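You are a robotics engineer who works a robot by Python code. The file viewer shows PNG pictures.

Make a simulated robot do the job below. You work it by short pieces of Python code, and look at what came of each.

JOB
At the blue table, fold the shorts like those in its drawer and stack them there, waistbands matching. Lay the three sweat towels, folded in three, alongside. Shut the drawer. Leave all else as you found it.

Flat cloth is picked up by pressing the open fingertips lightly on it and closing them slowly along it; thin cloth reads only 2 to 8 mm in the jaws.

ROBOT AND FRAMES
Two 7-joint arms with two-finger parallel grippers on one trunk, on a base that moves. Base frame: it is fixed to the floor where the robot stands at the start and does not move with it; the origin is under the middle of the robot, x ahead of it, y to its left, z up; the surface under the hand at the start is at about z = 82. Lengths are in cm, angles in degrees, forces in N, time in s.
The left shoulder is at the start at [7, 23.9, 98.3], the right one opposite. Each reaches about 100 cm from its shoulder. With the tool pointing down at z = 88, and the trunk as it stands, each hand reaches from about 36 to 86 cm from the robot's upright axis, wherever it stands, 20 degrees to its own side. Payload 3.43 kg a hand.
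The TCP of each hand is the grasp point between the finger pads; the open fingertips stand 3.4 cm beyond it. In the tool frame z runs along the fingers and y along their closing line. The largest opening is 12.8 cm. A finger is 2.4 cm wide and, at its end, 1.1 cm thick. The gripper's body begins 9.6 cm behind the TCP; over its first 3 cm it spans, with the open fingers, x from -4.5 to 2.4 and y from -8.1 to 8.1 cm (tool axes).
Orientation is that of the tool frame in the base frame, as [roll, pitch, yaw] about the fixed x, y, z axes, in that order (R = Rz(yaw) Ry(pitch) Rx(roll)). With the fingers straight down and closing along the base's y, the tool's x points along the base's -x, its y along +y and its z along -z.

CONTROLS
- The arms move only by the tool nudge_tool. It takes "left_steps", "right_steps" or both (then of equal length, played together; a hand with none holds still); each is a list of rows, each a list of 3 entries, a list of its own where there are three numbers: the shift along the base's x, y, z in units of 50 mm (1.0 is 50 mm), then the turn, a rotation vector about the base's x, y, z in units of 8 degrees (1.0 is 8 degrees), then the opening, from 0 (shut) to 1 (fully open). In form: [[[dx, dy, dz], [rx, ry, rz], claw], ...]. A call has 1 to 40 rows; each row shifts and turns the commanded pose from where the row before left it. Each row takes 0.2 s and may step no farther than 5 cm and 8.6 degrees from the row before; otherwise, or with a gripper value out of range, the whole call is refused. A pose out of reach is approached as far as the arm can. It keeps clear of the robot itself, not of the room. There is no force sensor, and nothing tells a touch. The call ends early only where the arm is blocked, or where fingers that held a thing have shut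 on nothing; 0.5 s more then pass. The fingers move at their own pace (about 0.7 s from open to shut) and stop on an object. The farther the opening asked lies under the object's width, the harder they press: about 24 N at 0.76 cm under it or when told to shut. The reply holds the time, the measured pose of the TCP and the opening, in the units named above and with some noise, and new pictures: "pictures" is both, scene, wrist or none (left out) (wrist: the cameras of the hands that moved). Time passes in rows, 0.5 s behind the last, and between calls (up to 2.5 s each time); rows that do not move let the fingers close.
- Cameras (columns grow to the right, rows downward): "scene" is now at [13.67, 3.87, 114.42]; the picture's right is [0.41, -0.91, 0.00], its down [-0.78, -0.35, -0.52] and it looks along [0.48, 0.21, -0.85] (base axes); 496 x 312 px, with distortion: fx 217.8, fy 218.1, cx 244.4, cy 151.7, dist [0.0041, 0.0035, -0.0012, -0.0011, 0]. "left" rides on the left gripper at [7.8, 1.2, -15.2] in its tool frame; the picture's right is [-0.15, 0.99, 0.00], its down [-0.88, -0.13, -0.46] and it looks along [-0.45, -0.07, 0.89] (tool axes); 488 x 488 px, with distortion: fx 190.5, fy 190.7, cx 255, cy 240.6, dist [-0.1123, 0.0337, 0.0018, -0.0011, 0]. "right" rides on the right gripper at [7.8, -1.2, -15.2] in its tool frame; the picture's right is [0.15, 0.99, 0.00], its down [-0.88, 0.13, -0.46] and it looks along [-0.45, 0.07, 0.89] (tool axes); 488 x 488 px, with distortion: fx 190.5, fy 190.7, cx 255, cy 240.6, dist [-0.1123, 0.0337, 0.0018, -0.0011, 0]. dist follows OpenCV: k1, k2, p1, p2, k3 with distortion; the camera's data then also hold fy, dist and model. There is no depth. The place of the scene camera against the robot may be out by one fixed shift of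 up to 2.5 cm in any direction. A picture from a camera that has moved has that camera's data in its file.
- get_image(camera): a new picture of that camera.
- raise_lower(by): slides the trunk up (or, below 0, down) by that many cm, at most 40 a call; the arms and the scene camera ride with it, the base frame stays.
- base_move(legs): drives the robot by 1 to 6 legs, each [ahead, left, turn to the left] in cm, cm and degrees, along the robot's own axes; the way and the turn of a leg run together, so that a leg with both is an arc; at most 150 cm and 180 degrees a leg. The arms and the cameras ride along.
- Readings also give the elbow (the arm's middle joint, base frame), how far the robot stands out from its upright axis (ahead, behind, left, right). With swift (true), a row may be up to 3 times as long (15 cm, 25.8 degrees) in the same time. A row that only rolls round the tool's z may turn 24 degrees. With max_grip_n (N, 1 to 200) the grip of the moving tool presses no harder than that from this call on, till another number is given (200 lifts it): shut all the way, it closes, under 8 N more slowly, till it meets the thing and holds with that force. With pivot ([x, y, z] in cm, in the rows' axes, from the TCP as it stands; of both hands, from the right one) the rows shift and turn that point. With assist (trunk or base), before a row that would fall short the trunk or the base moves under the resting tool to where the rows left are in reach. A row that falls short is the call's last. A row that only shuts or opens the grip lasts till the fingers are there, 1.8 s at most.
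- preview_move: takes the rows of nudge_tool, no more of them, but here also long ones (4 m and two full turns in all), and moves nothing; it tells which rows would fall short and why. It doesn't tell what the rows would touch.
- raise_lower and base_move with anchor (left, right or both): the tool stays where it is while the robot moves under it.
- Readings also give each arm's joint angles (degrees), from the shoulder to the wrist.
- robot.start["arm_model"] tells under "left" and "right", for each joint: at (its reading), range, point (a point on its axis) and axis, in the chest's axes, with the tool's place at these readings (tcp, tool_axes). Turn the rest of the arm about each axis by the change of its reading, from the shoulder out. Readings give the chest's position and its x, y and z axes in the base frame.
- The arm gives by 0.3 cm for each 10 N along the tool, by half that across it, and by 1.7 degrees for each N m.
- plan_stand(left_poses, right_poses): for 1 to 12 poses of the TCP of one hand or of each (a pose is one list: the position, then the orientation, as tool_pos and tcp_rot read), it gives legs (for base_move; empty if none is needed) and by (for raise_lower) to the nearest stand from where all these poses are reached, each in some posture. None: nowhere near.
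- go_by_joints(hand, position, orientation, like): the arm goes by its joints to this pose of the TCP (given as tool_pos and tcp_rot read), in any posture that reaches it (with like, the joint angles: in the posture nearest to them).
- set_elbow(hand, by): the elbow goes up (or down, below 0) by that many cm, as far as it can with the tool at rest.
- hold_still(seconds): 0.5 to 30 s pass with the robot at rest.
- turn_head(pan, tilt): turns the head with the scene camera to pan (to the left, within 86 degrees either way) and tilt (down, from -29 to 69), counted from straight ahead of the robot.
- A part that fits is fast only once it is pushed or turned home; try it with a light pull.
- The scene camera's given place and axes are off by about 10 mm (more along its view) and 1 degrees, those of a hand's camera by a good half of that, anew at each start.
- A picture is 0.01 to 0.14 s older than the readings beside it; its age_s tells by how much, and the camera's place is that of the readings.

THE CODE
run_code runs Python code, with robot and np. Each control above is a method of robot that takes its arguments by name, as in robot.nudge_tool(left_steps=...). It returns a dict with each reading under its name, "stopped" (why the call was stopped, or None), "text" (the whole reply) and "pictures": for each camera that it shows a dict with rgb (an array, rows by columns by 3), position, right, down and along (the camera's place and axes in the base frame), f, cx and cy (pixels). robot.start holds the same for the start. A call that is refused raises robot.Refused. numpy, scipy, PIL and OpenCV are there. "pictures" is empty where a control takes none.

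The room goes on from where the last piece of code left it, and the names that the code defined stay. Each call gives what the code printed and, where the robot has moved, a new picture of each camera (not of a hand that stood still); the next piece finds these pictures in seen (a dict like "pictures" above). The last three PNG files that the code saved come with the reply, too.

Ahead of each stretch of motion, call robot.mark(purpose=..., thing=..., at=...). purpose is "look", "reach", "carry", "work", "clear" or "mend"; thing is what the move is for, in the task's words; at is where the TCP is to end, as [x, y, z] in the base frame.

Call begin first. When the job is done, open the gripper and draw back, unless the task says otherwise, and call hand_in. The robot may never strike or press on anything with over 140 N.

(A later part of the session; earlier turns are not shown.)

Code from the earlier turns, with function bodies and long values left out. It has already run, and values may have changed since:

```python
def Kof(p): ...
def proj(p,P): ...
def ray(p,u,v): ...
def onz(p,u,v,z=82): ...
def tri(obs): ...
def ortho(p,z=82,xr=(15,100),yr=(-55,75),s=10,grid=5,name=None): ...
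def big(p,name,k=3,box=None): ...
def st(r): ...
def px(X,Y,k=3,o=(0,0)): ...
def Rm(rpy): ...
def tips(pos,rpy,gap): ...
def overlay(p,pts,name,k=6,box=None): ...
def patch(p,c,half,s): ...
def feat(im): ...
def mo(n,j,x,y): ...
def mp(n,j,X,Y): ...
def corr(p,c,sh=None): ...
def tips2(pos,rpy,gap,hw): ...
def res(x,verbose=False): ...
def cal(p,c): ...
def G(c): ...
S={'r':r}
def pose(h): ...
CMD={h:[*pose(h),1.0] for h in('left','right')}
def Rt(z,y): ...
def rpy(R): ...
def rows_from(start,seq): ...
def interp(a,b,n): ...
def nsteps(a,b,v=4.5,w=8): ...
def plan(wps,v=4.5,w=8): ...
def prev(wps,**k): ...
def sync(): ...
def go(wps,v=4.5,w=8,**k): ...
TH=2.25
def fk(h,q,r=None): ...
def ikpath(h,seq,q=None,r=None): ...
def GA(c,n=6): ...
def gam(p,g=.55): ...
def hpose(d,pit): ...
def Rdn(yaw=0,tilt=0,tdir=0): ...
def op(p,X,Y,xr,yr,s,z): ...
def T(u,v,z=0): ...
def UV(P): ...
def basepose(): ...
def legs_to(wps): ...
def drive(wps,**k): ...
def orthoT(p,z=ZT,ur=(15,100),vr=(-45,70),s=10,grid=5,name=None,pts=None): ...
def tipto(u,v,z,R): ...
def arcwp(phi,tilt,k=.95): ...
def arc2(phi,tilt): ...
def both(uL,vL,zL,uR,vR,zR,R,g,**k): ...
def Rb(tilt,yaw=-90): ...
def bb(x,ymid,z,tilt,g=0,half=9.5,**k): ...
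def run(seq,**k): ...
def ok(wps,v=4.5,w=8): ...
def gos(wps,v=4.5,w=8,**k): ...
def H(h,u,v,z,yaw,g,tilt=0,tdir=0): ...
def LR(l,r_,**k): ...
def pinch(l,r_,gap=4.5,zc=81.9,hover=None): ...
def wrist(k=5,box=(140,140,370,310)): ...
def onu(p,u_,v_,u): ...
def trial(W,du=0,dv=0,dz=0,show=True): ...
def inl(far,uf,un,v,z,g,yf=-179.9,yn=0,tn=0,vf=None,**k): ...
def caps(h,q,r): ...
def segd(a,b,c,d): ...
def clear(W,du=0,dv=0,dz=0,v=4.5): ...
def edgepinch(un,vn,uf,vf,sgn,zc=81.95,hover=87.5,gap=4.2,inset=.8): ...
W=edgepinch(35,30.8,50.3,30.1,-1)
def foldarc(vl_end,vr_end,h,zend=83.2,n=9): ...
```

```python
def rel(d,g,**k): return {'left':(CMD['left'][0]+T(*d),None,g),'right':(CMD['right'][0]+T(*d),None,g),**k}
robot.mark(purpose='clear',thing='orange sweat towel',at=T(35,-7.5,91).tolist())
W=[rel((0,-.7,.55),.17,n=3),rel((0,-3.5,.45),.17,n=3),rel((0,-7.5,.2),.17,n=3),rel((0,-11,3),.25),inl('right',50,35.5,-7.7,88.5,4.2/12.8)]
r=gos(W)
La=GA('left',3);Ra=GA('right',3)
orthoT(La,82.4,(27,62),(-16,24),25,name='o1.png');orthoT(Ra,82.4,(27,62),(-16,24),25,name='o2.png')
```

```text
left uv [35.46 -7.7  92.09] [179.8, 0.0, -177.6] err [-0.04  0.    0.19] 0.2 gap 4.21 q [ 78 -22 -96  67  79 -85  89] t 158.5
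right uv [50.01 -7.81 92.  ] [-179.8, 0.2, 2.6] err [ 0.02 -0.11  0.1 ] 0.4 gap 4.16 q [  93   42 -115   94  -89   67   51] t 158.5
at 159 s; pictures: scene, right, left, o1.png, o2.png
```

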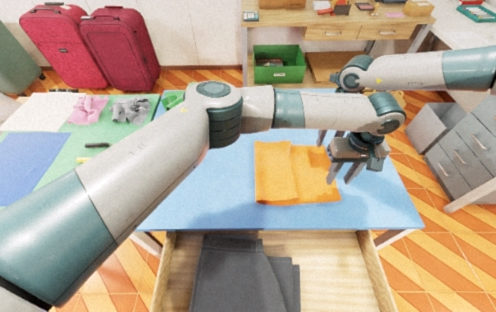

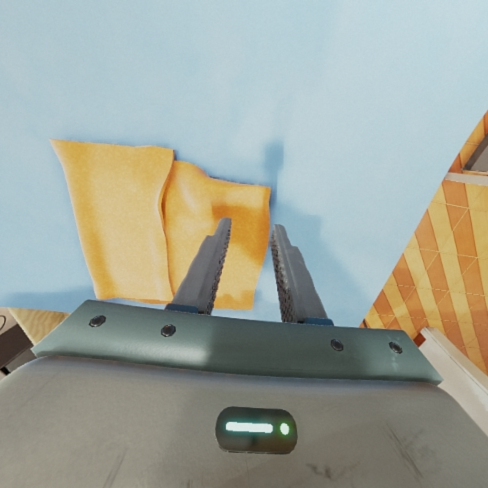

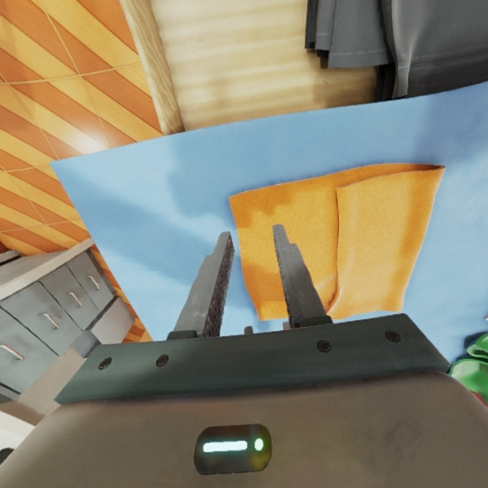

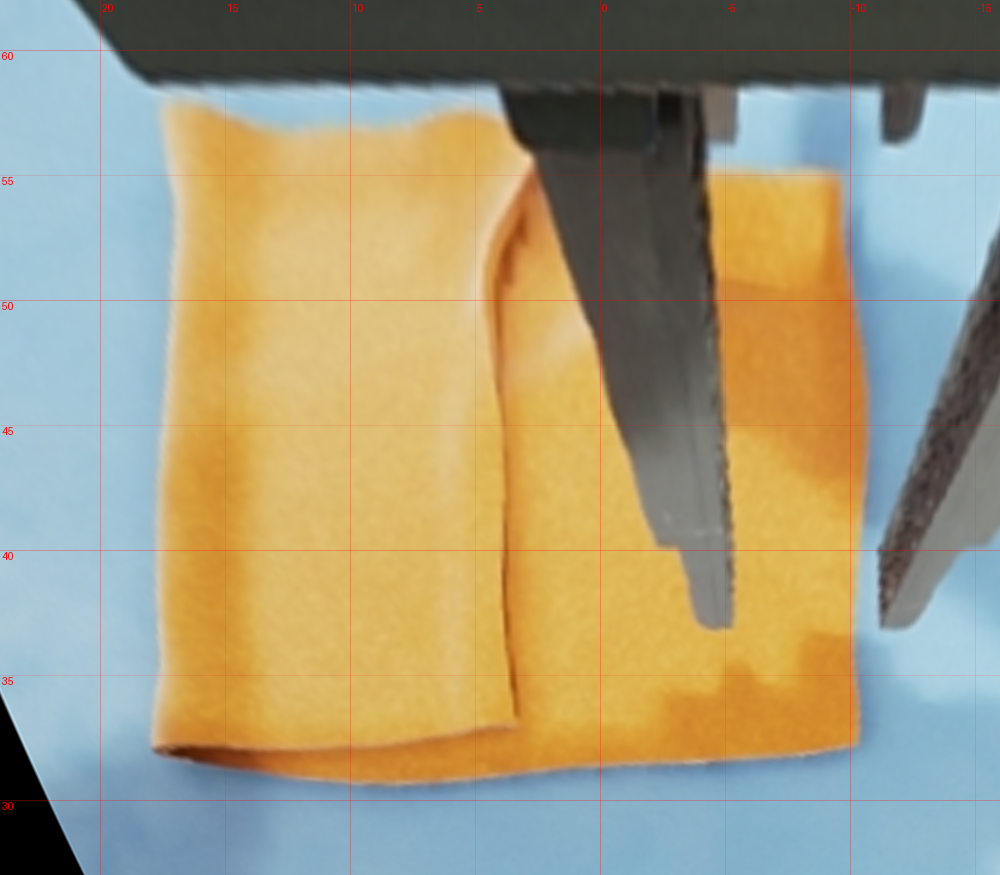

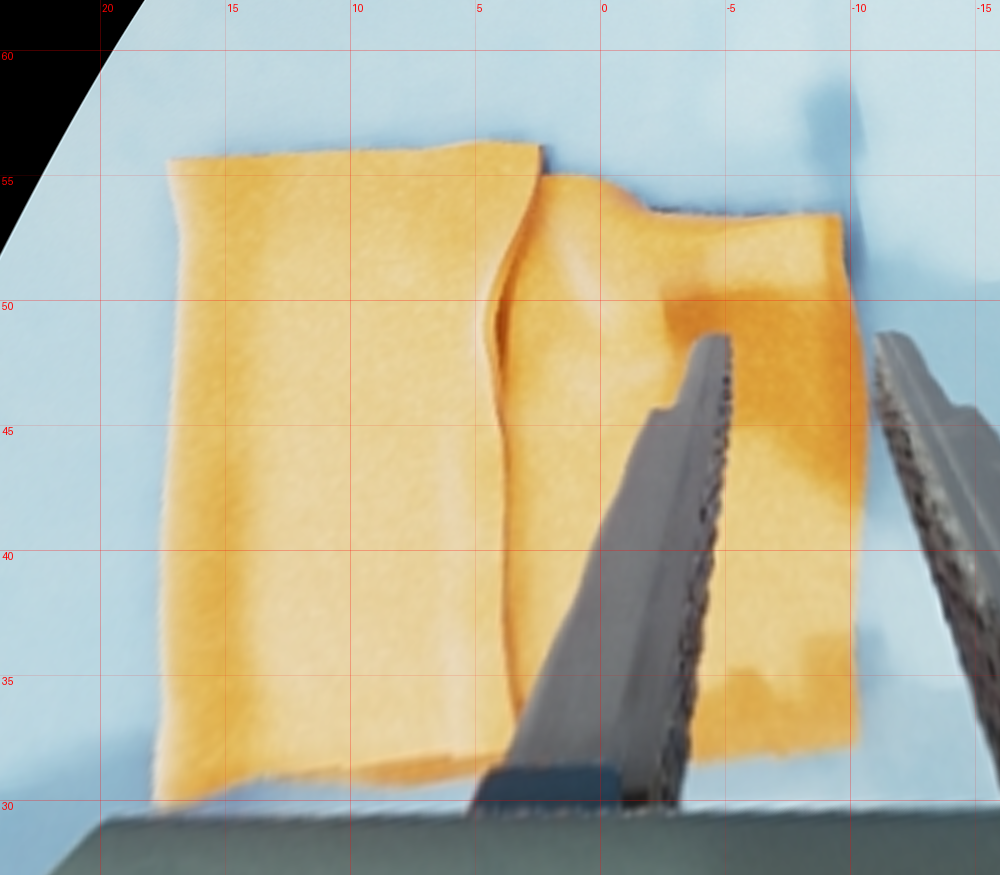

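```python
robot.mark(purpose='reach',thing='orange sweat towel',at=T(35,-5.7,85.3).tolist())
r=gos(edgepinch(35,-10.3,49.4,-10.3,1,hover=None))
if min(r['left_finger_gap'],r['right_finger_gap'])>.3:
    robot.mark(purpose='work',thing='orange sweat towel',at=T(35,9.8,87.1).tolist())
    r=gos(foldarc(9.8,9.6,6.4,83.7,n=11))
wrist(4,(110,120,400,320))
```

```text
left uv [34.97 -5.8  85.77] [179.9, 0.0, -177.7] err [-0.03 -0.1   0.42] 0.1 gap 0.68 q [  73  -20 -100   67   76  -80   89] t 161.4
right uv [49.43 -5.8  85.79] [179.8, -0.1, 2.6] err [ 0.03 -0.09  0.44] 0.3 gap 0.62 q [  87   39 -116   92  -94   63   54] t 161.4
left uv [34.99  9.82 87.33] [179.8, -0.1, -177.6] err [-0.01  0.02  0.23] 0.3 gap 0.62 q [  76    2 -101   96   74  -81   96] t 164.5
right uv [49.3   9.58 87.37] [179.8, 0.1, 2.6] err [-0.1  -0.02  0.27] 0.3 gap 0.6 q [  88   23 -114   90  -92   65   68] t 164.5
at 164 s; pictures: scene, right, left, w.png
```

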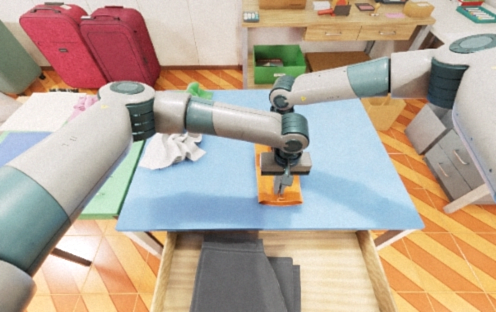

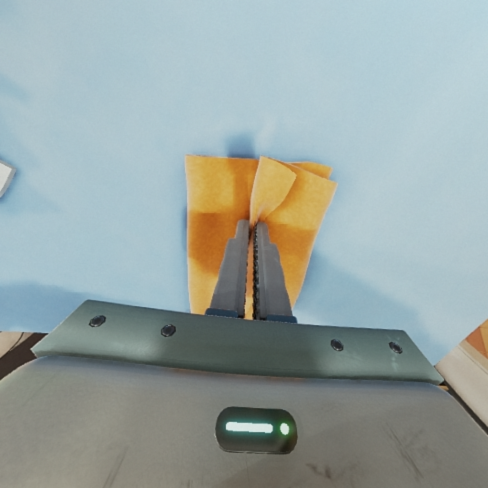

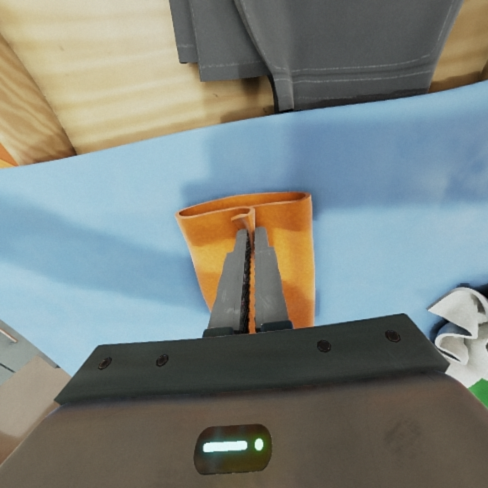

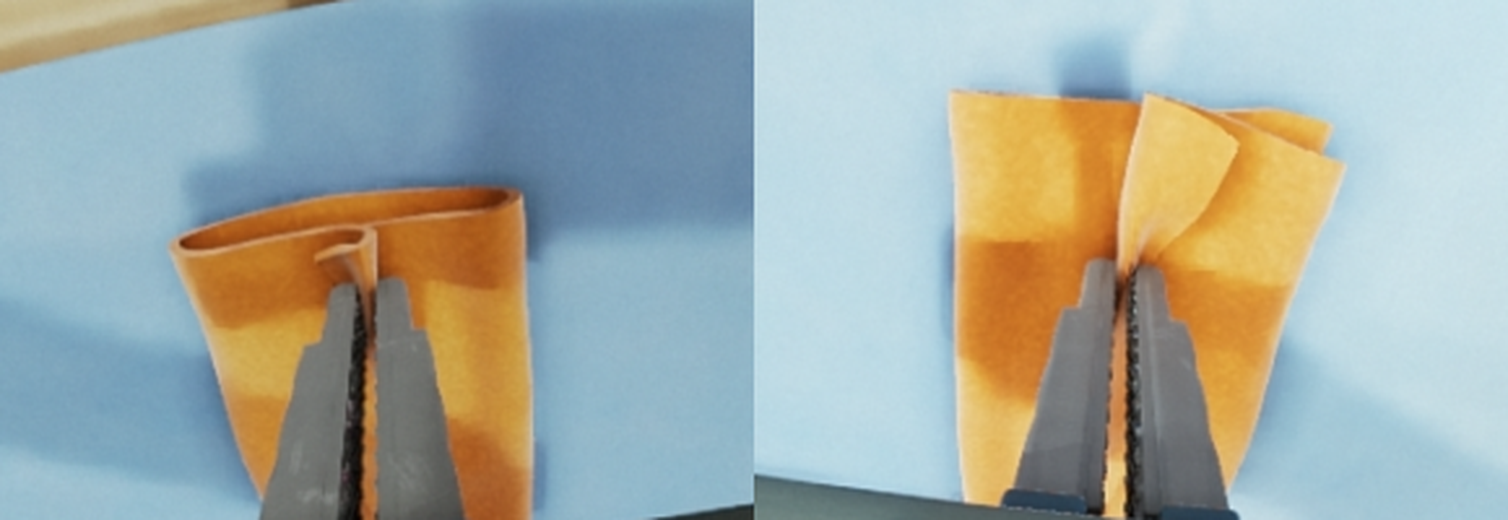

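```python
robot.mark(purpose='clear',thing='orange sweat towel',at=T(35,10,92).tolist())
W=[rel((0,.7,.55),.17,n=3),rel((0,3.5,.45),.17,n=3),rel((0,7,.4),.17,n=3),rel((0,7.5,3),.25),inl('right',51.5,35.3,9.5,89,7/12.8)]
r=gos(W)
La=GA('left',3);Ra=GA('right',3)
orthoT(La,83,(27,62),(-6,24),25,name='o1.png');orthoT(Ra,83,(27,62),(-6,24),25,name='o2.png')
```

```text
left uv [35.27  9.62 92.6 ] [179.9, -0.2, -177.6] err [-0.03  0.12  0.2 ] 0.3 gap 6.97 q [ 80   2 -98  98  79 -84  97] t 167.6
right uv [51.46  9.53 92.64] [179.9, 0.0, 2.7] err [-0.04  0.03  0.24] 0.4 gap 7.05 q [  92   23 -112   88  -88   69   64] t 167.6
at 168 s; pictures: scene, right, left, o1.png, o2.png
```

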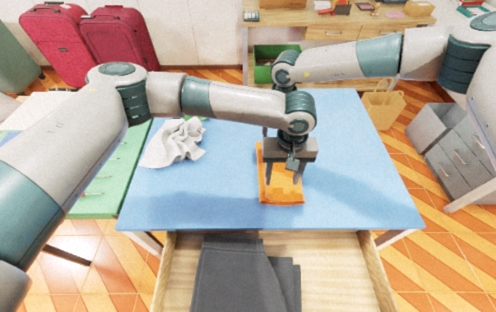

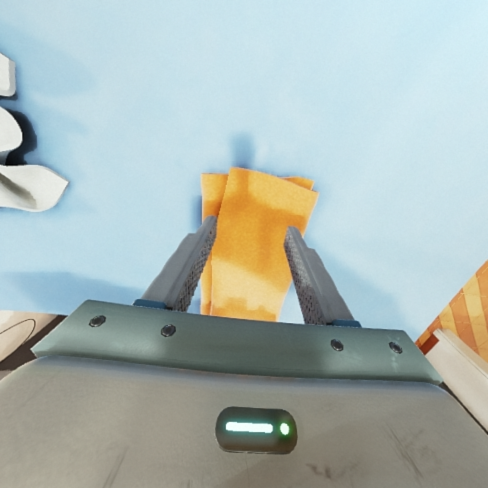

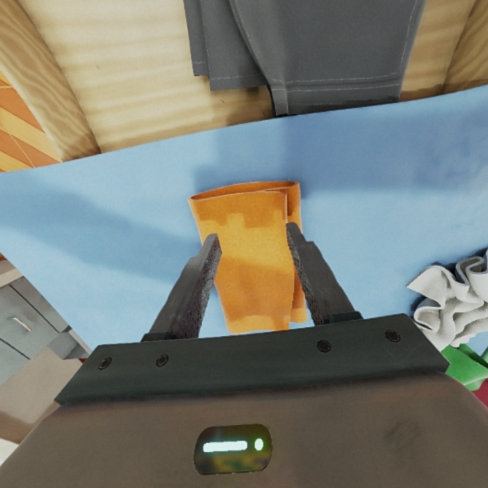

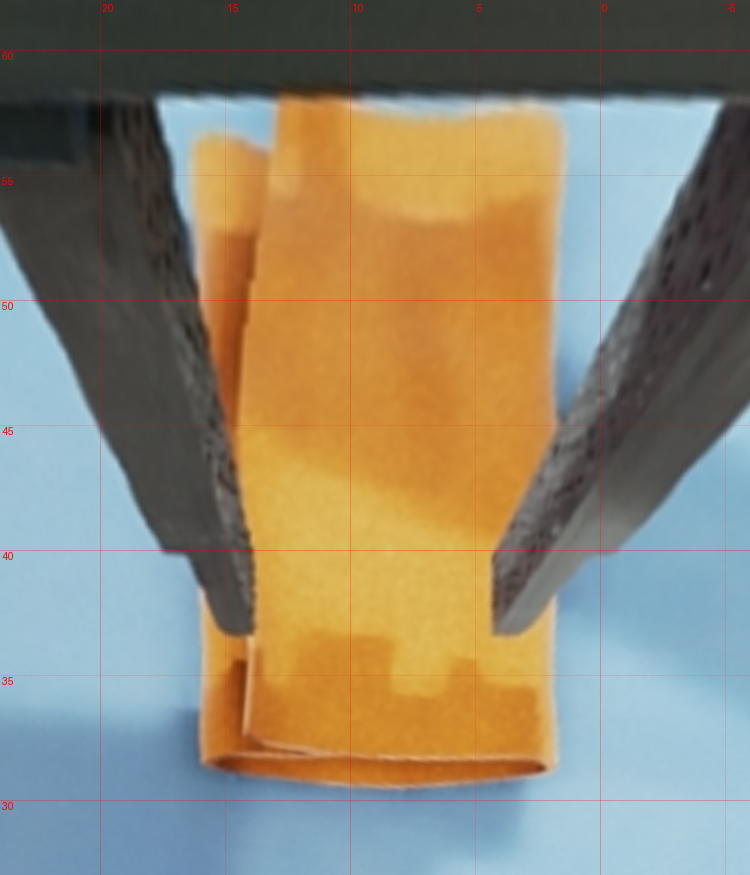

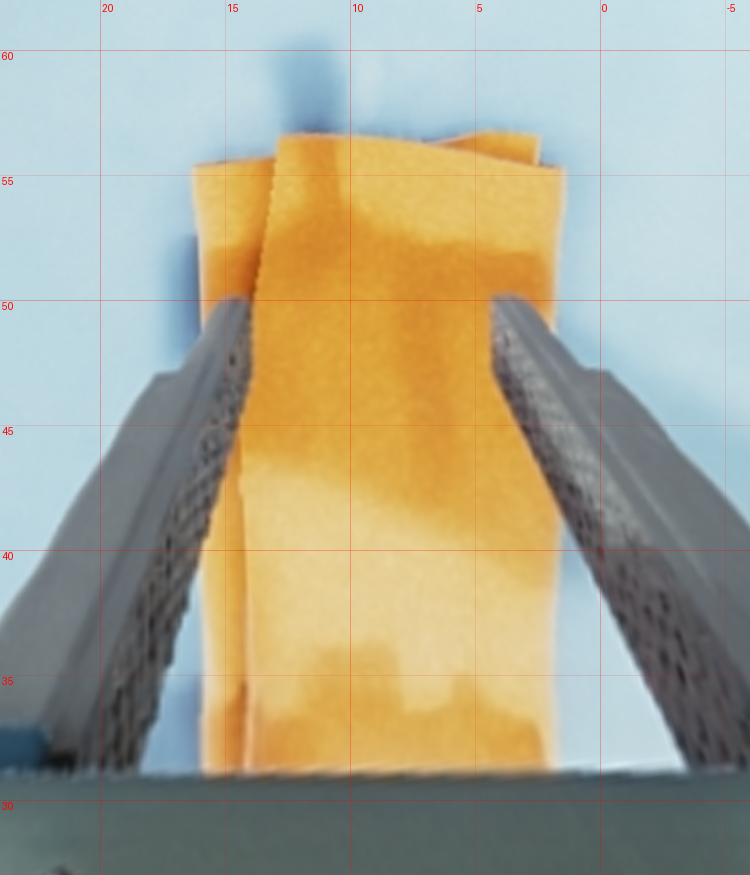

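```python
robot.mark(purpose='reach',thing='orange sweat towel',at=T(36,8.8,86.1).tolist())
g7=7/12.8
r=gos([inl('right',51.3,36,8.8,84.3,g7,v_=0) if False else inl('right',51.3,36,8.8,84.3,g7),{**inl('right',51.3,36,8.8,82.7,g7),'v':.7},{**inl('right',51.3,36,8.8,82.7,0),'n':10},{'n':2}])
robot.mark(purpose='carry',thing='orange sweat towel',at=T(.6,-7,73.5).tolist())
r=gos([{**inl('right',51.4,35.9,8.8,85,0),'v':1},{**inl('right',51.4,35.9,8.8,90,0),'v':2}])
wrist(4,(110,120,400,320));big(GA('scene',3),'a1.png',8,(220,110,350,230))
```

```text
left uv [36.02  8.72 86.54] [-180.0, 0.1, -177.7] err [ 0.02 -0.08  0.44] 0.1 gap 1.51 q [  75    1 -100   92   74  -80   94] t 171.7
right uv [51.24  8.78 86.62] [179.9, 0.3, 2.4] err [-0.05 -0.02  0.52] 0.3 gap 1.56 q [  87   23 -113   85  -91   65   63] t 171.7
left uv [35.92  8.82 93.6 ] [179.9, 0.1, -177.7] err [0.02 0.02 0.2 ] 0.2 gap 1.48 q [ 81   1 -96  97  80 -85  96] t 173.5
right uv [51.26  8.68 93.62] [180.0, 0.1, 2.5] err [-0.13 -0.12  0.22] 0.2 gap 1.48 q [  92   25 -111   89  -88   70   64] t 173.5
at 174 s; pictures: scene, right, left, w.png, a1.png
```

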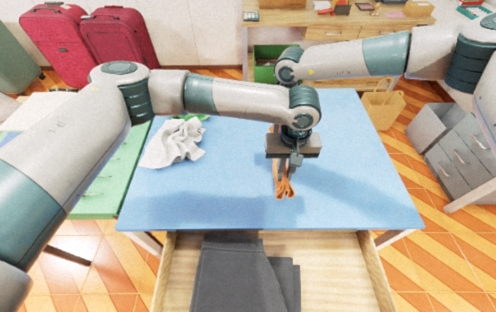

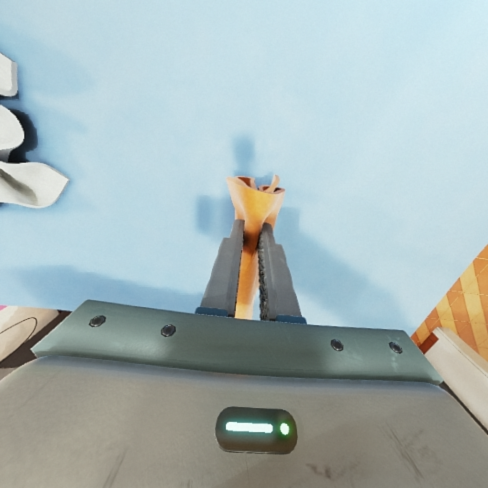

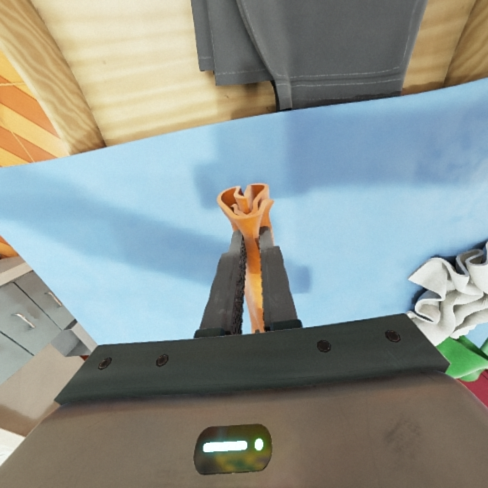

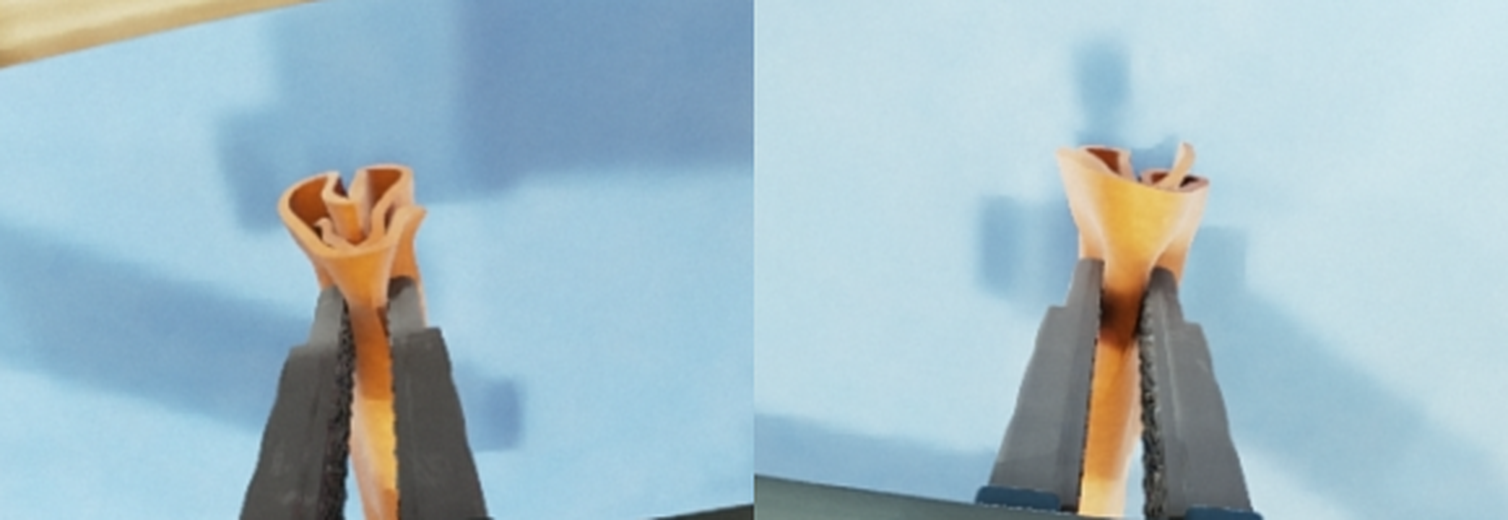

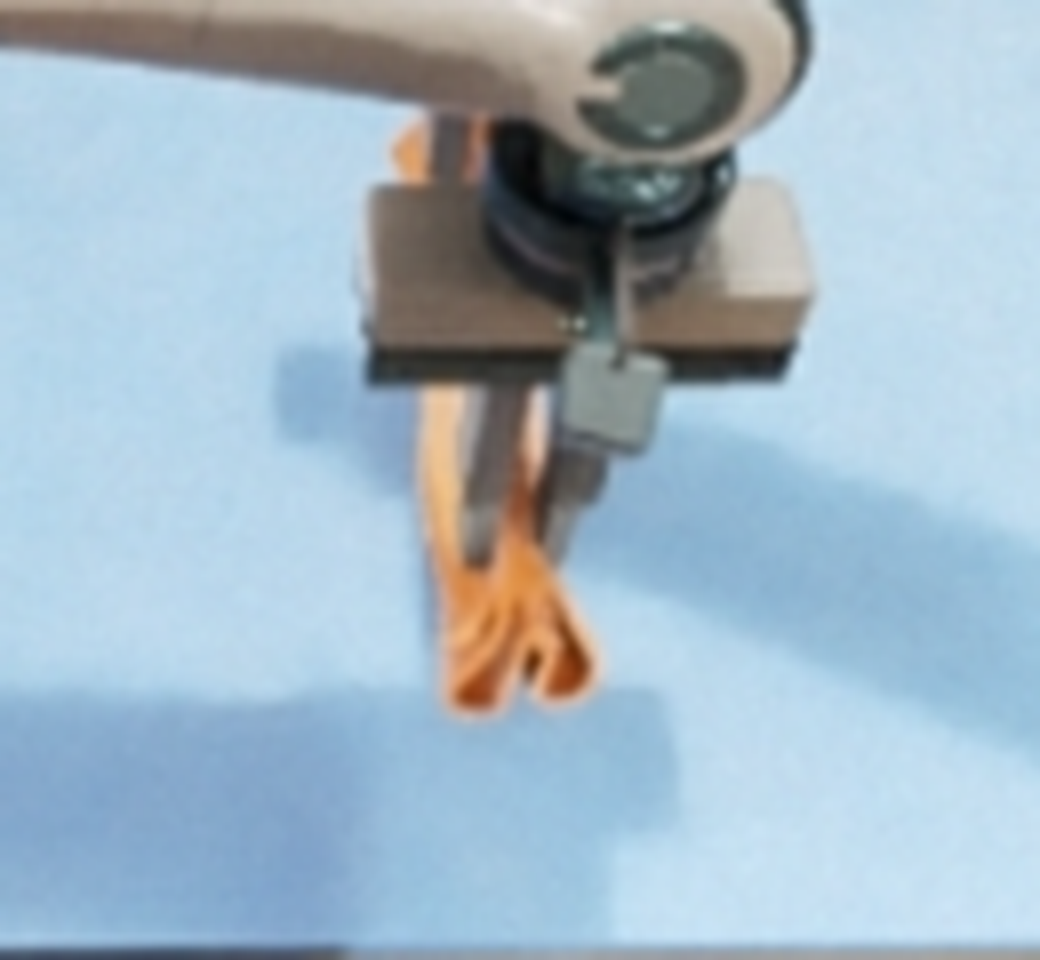

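```python
P=T(-38,3)
r=drive([(P[0],P[1],TH)])
r=gos([inl('right',17,1.5,-7,89,0),{**inl('right',16,.5,-7,84,0),'v':3},{**inl('right',16.2,.7,-7,73.4,0),'v':2.5}])
wrist(4,(110,120,400,320));big(GA('scene',3),'a1.png',6,(180,150,400,312))
```

```text
stopped: None | clock: 175.7 | left_tool_pos: [11.9, -8.47, 93.52] | left_tcp_rot: [-180.0, -0.1, -178.0] | left_finger_gap: 1.48 | right_tool_pos: [27.2, -8.05, 93.48] | right_tcp_rot: [179.8, 0.2, 2.1] | right_finger_gap: 1.48 | robot x, y, heading: [-38.25, 1.18, 2.5] | chest position: [-37.2, 1.37, 128.45]
left uv [ 0.42 -7.12 76.98] [180.0, 0.3, -177.6] err [-0.27 -0.13  0.18] 0.3 gap 1.48 q [  66    1 -110  102   61  -77  109] t 178.4
right uv [15.8  -7.14 76.93] [-180.0, 0.2, 2.5] err [-0.39 -0.15  0.13] 0.2 gap 1.48 q [  78   22 -119   97 -107   60   82] t 178.4
at 178 s; pictures: scene, right, left, w.png, a1.png
```

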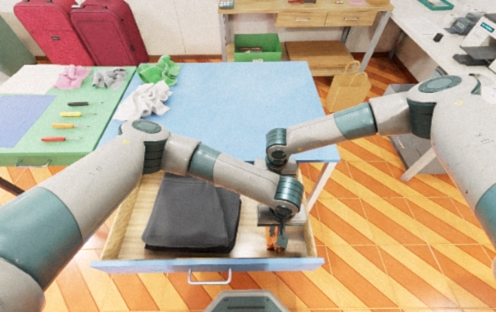

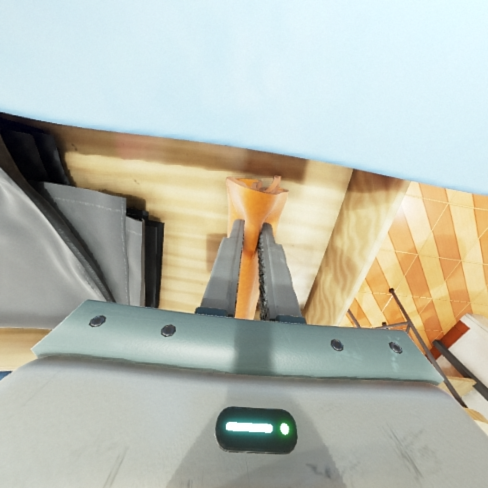

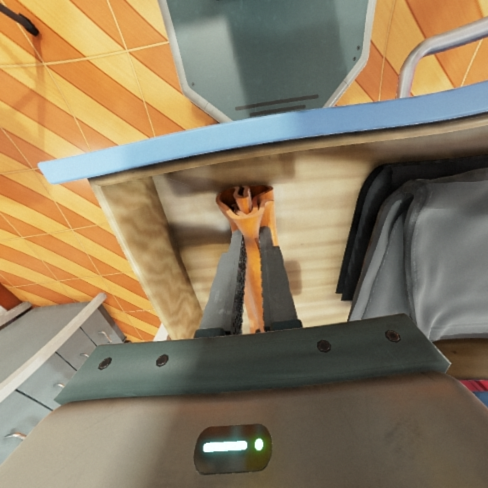

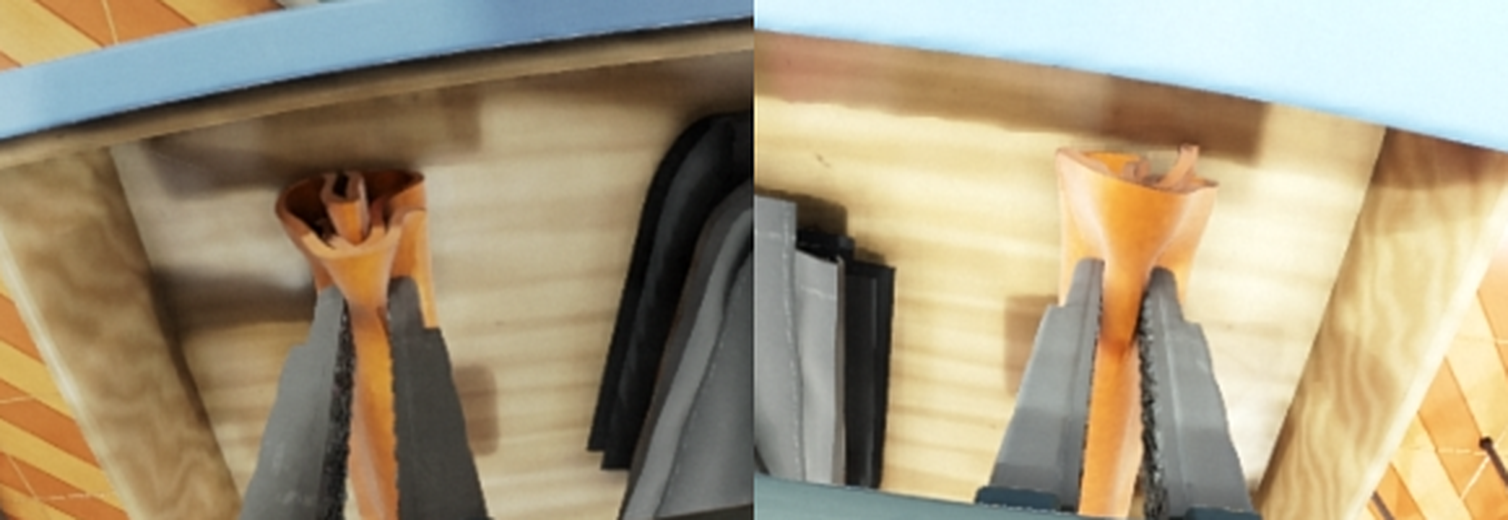

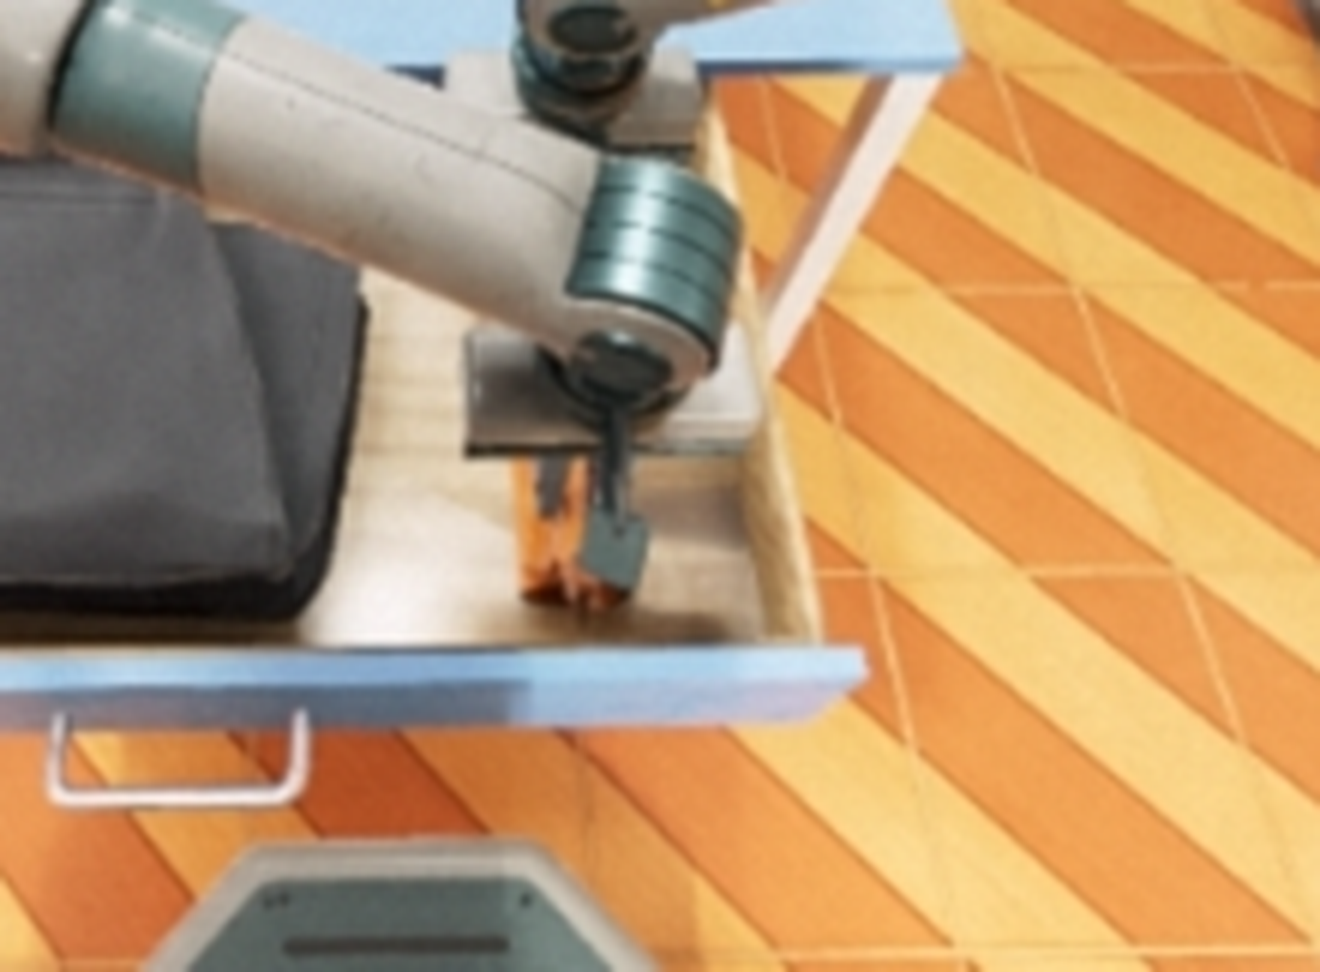

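```python
r=gos([{**inl('right',16.2,.7,-7,71.6,0),'v':.6},{**inl('right',16.2,.7,-7,70.5,7.3/12.8),'n':8}])
wrist(4,(110,120,400,320))
```

```text
left uv [ 0.44 -7.15 74.06] [179.8, 0.2, -177.6] err [-0.25 -0.16  0.16] 0.3 gap 7.28 q [  63    1 -111   99   59  -76  108] t 180.9
right uv [15.98 -7.1  74.09] [180.0, 0.0, 2.4] err [-0.21 -0.11  0.19] 0.0 gap 7.28 q [  76   22 -119   94 -109   58   81] t 180.9
at 181 s; pictures: scene, right, left, w.png
```

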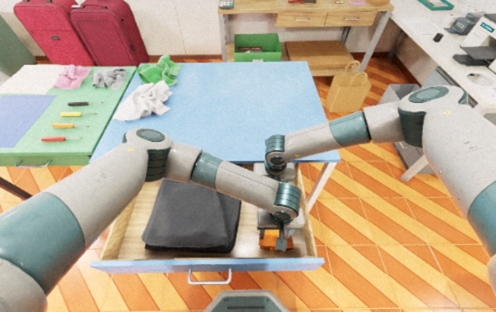

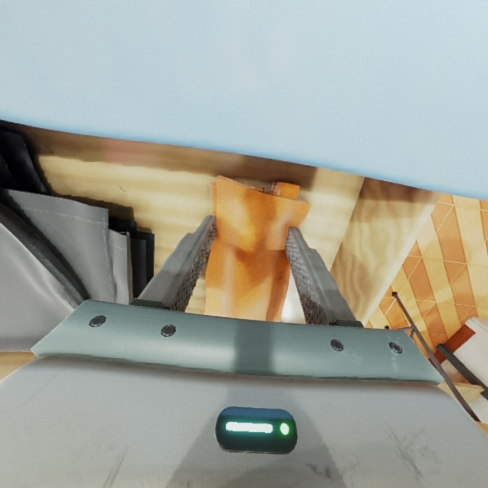

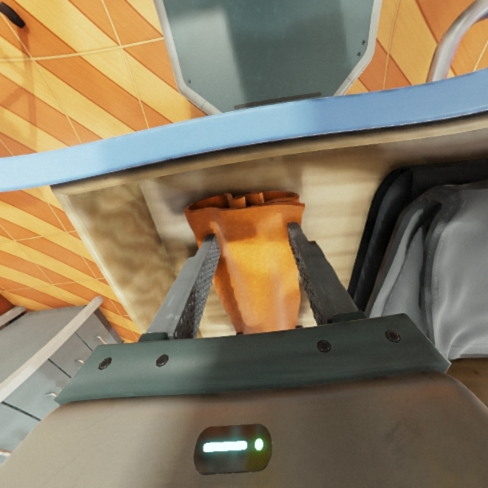

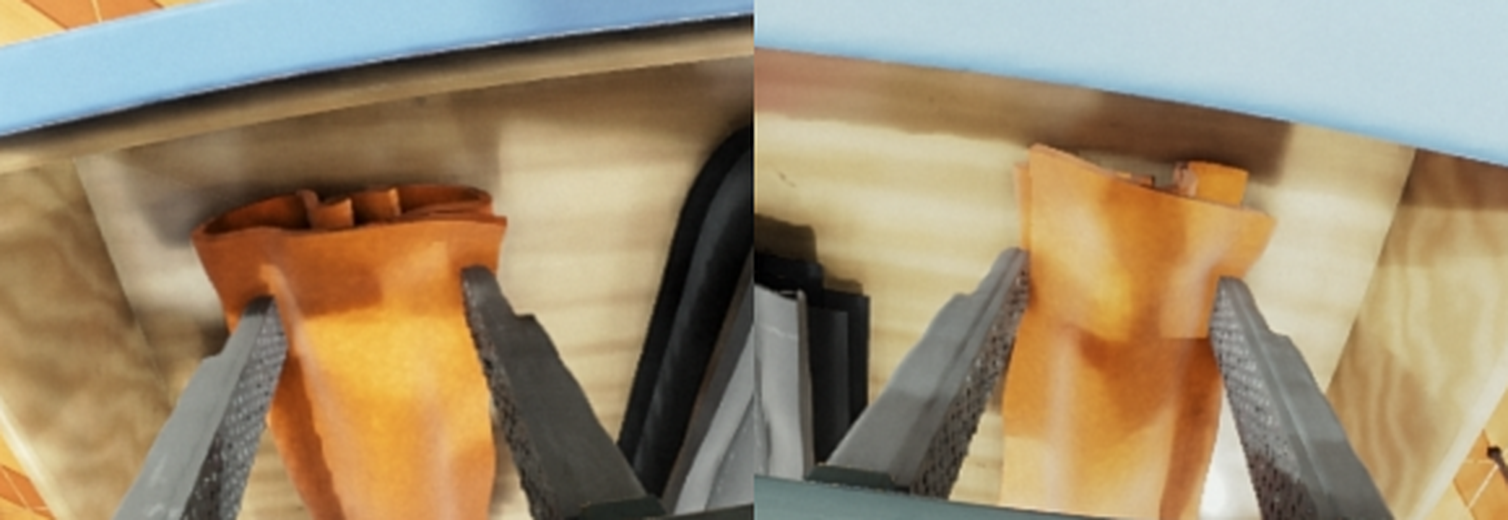

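```python
La=GA('left',4);Ra=GA('right',4)
orthoT(gam(La,.7),70.5,(-9,16),(-20,6),40,name='o1.png');orthoT(Ra,70.5,(2,27),(-20,6),40,name='o2.png');big(gam(La,.6),'a1.png',10,(175,175,320,260))
```

```text
at 181 s; pictures: o1.png, o2.png, a1.png
```

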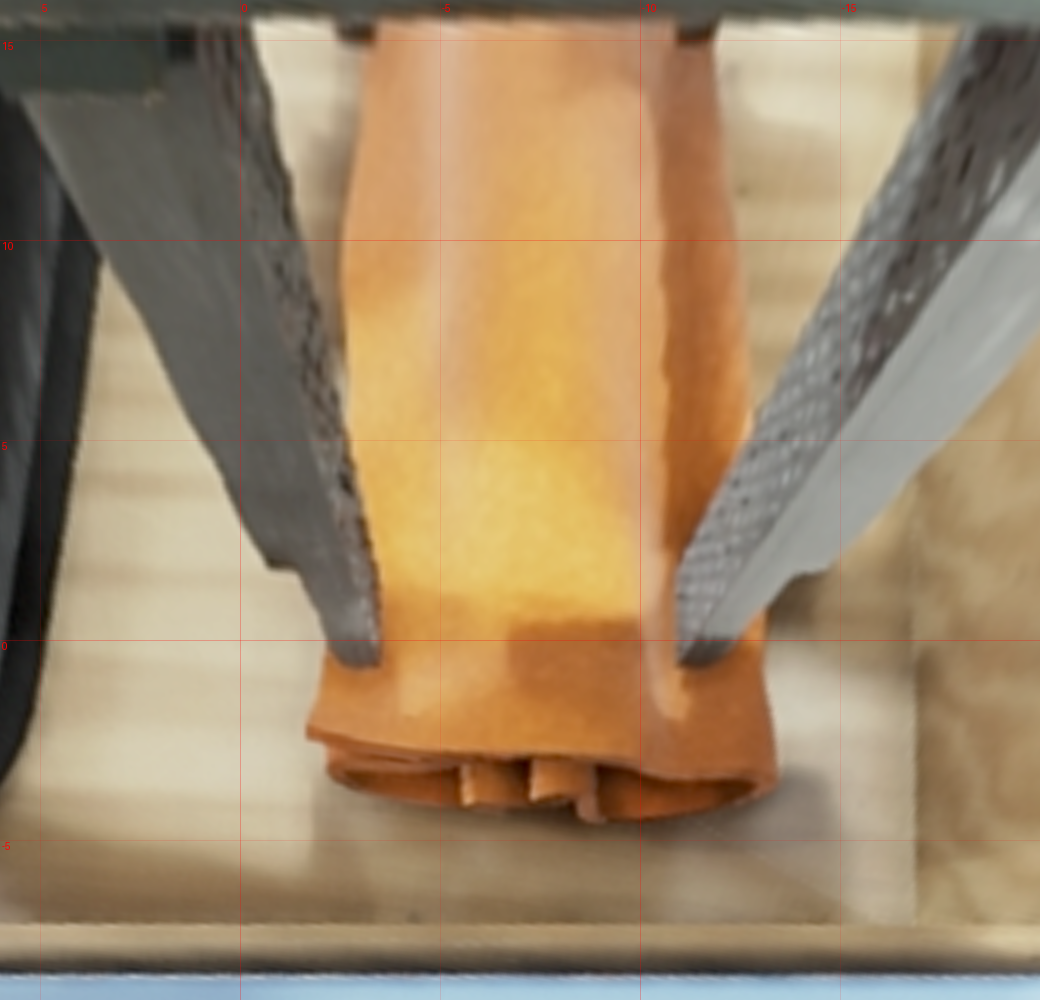

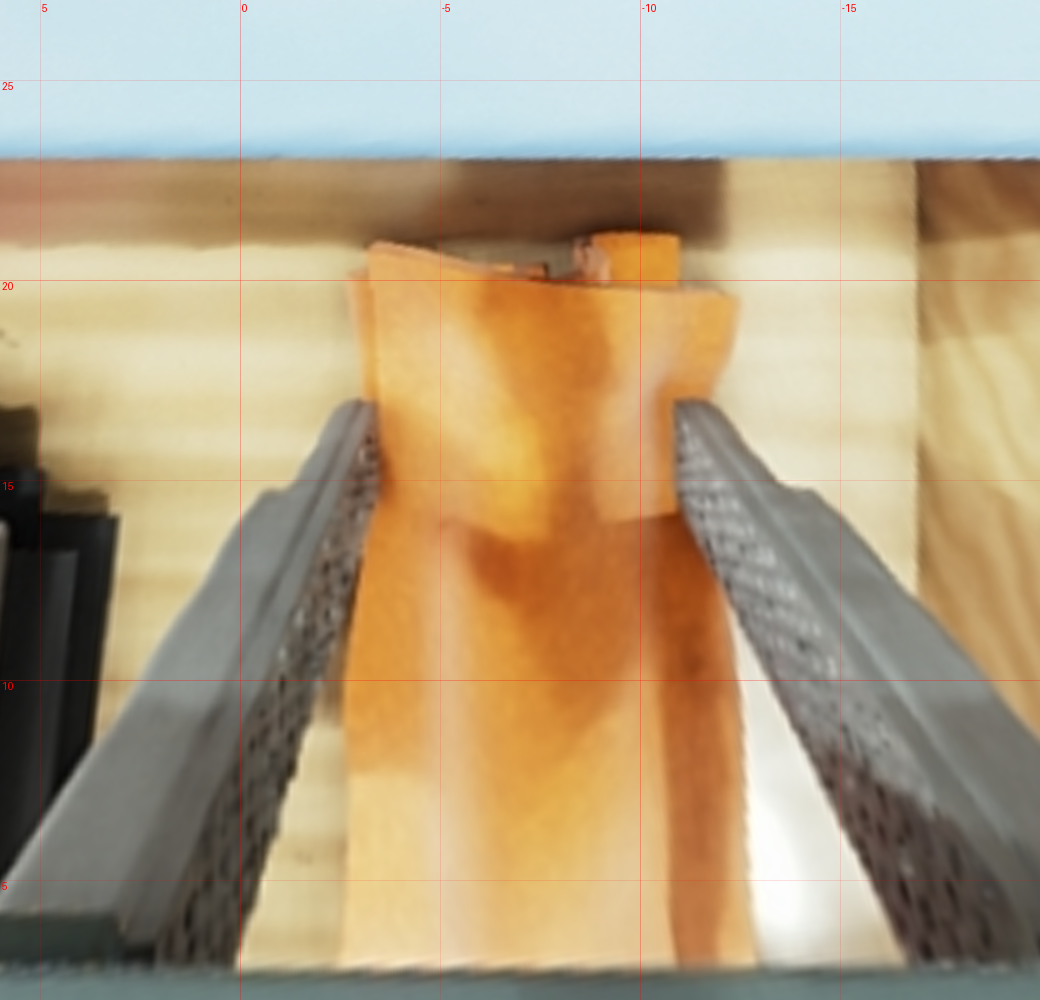

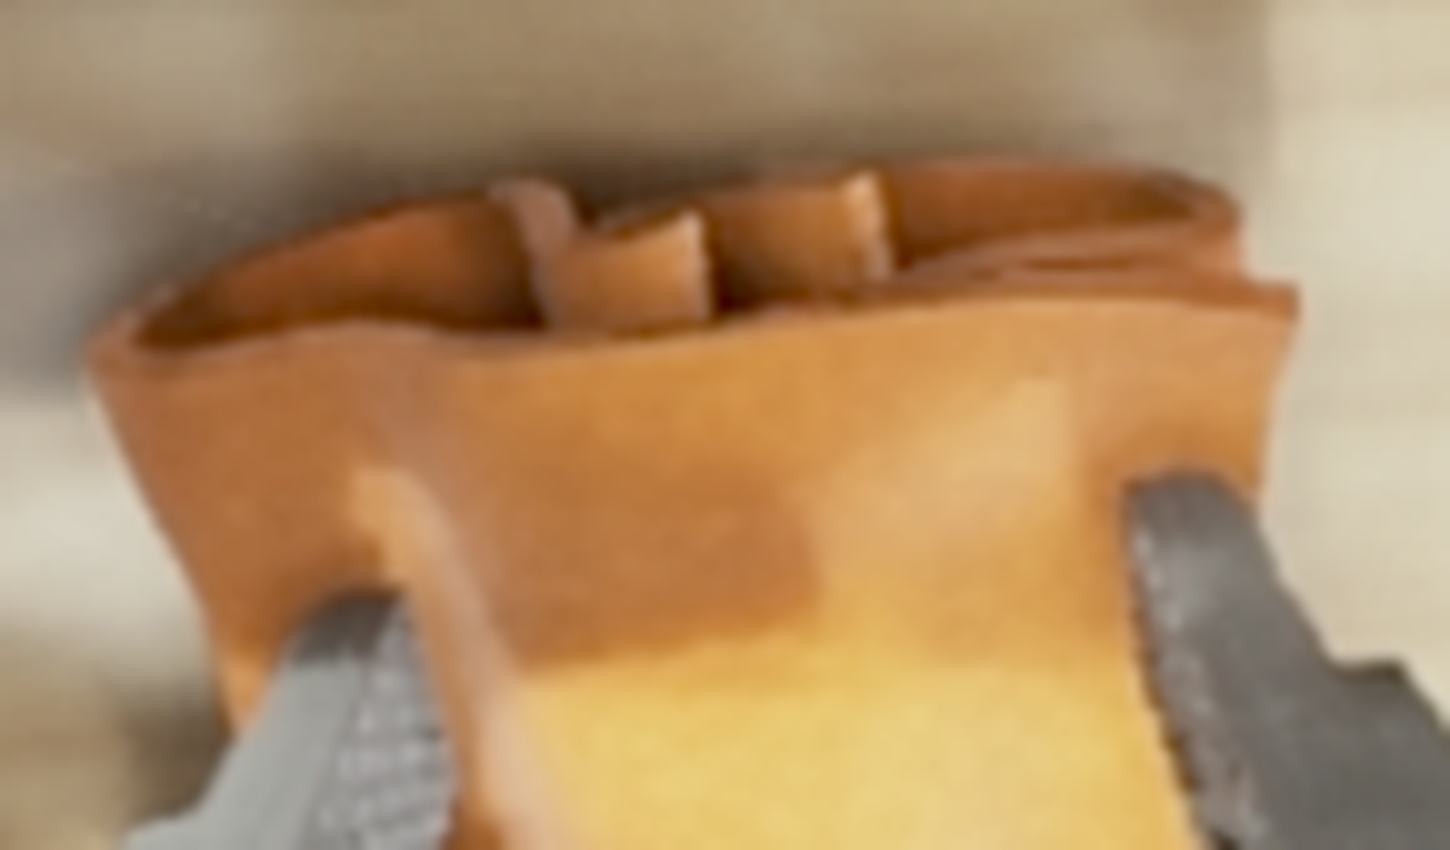

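```python
robot.mark(purpose='mend',thing='orange sweat towel',at=T(.7,-7.1,73.3).tolist())
g_=5.4/12.8
r=gos([{**inl('right',16.2,.7,-7.1,73,7.3/12.8),'n':2},{**inl('right',16.2,.7,-7.1,73,g_),'n':2},{**inl('right',16.2,.7,-7.1,69.85,g_),'v':.8}])
r=gos([{**inl('right',16.2,.7,-7.1,69.85,10.2/12.8),'n':8}])
La=GA('left',3);Ra=GA('right',3)
orthoT(gam(La,.7),70.5,(-9,16),(-20,6),40,name='o1.png');orthoT(Ra,70.5,(2,27),(-20,6),40,name='o2.png')
```

```text
left uv [ 0.45 -7.24 73.76] [179.7, 0.2, -177.5] err [-0.25 -0.15  0.51] 0.4 gap 5.38 q [  63    1 -111   98   59  -75  107] t 183.6
right uv [15.97 -7.23 73.79] [-179.7, 0.0, 2.5] err [-0.23 -0.14  0.54] 0.3 gap 5.33 q [  75   22 -119   93 -109   57   81] t 183.6
left uv [ 0.42 -7.16 73.64] [-179.7, 0.4, -177.4] err [-0.28 -0.07  0.39] 0.6 gap 10.11 q [  63    1 -111   99   58  -75  107] t 185.5
right uv [15.98 -7.28 73.66] [-179.4, 0.0, 2.7] err [-0.22 -0.19  0.41] 0.7 gap 10.09 q [  75   22 -119   93 -109   57   80] t 185.5
at 186 s; pictures: scene, right, left, o1.png, o2.png
```

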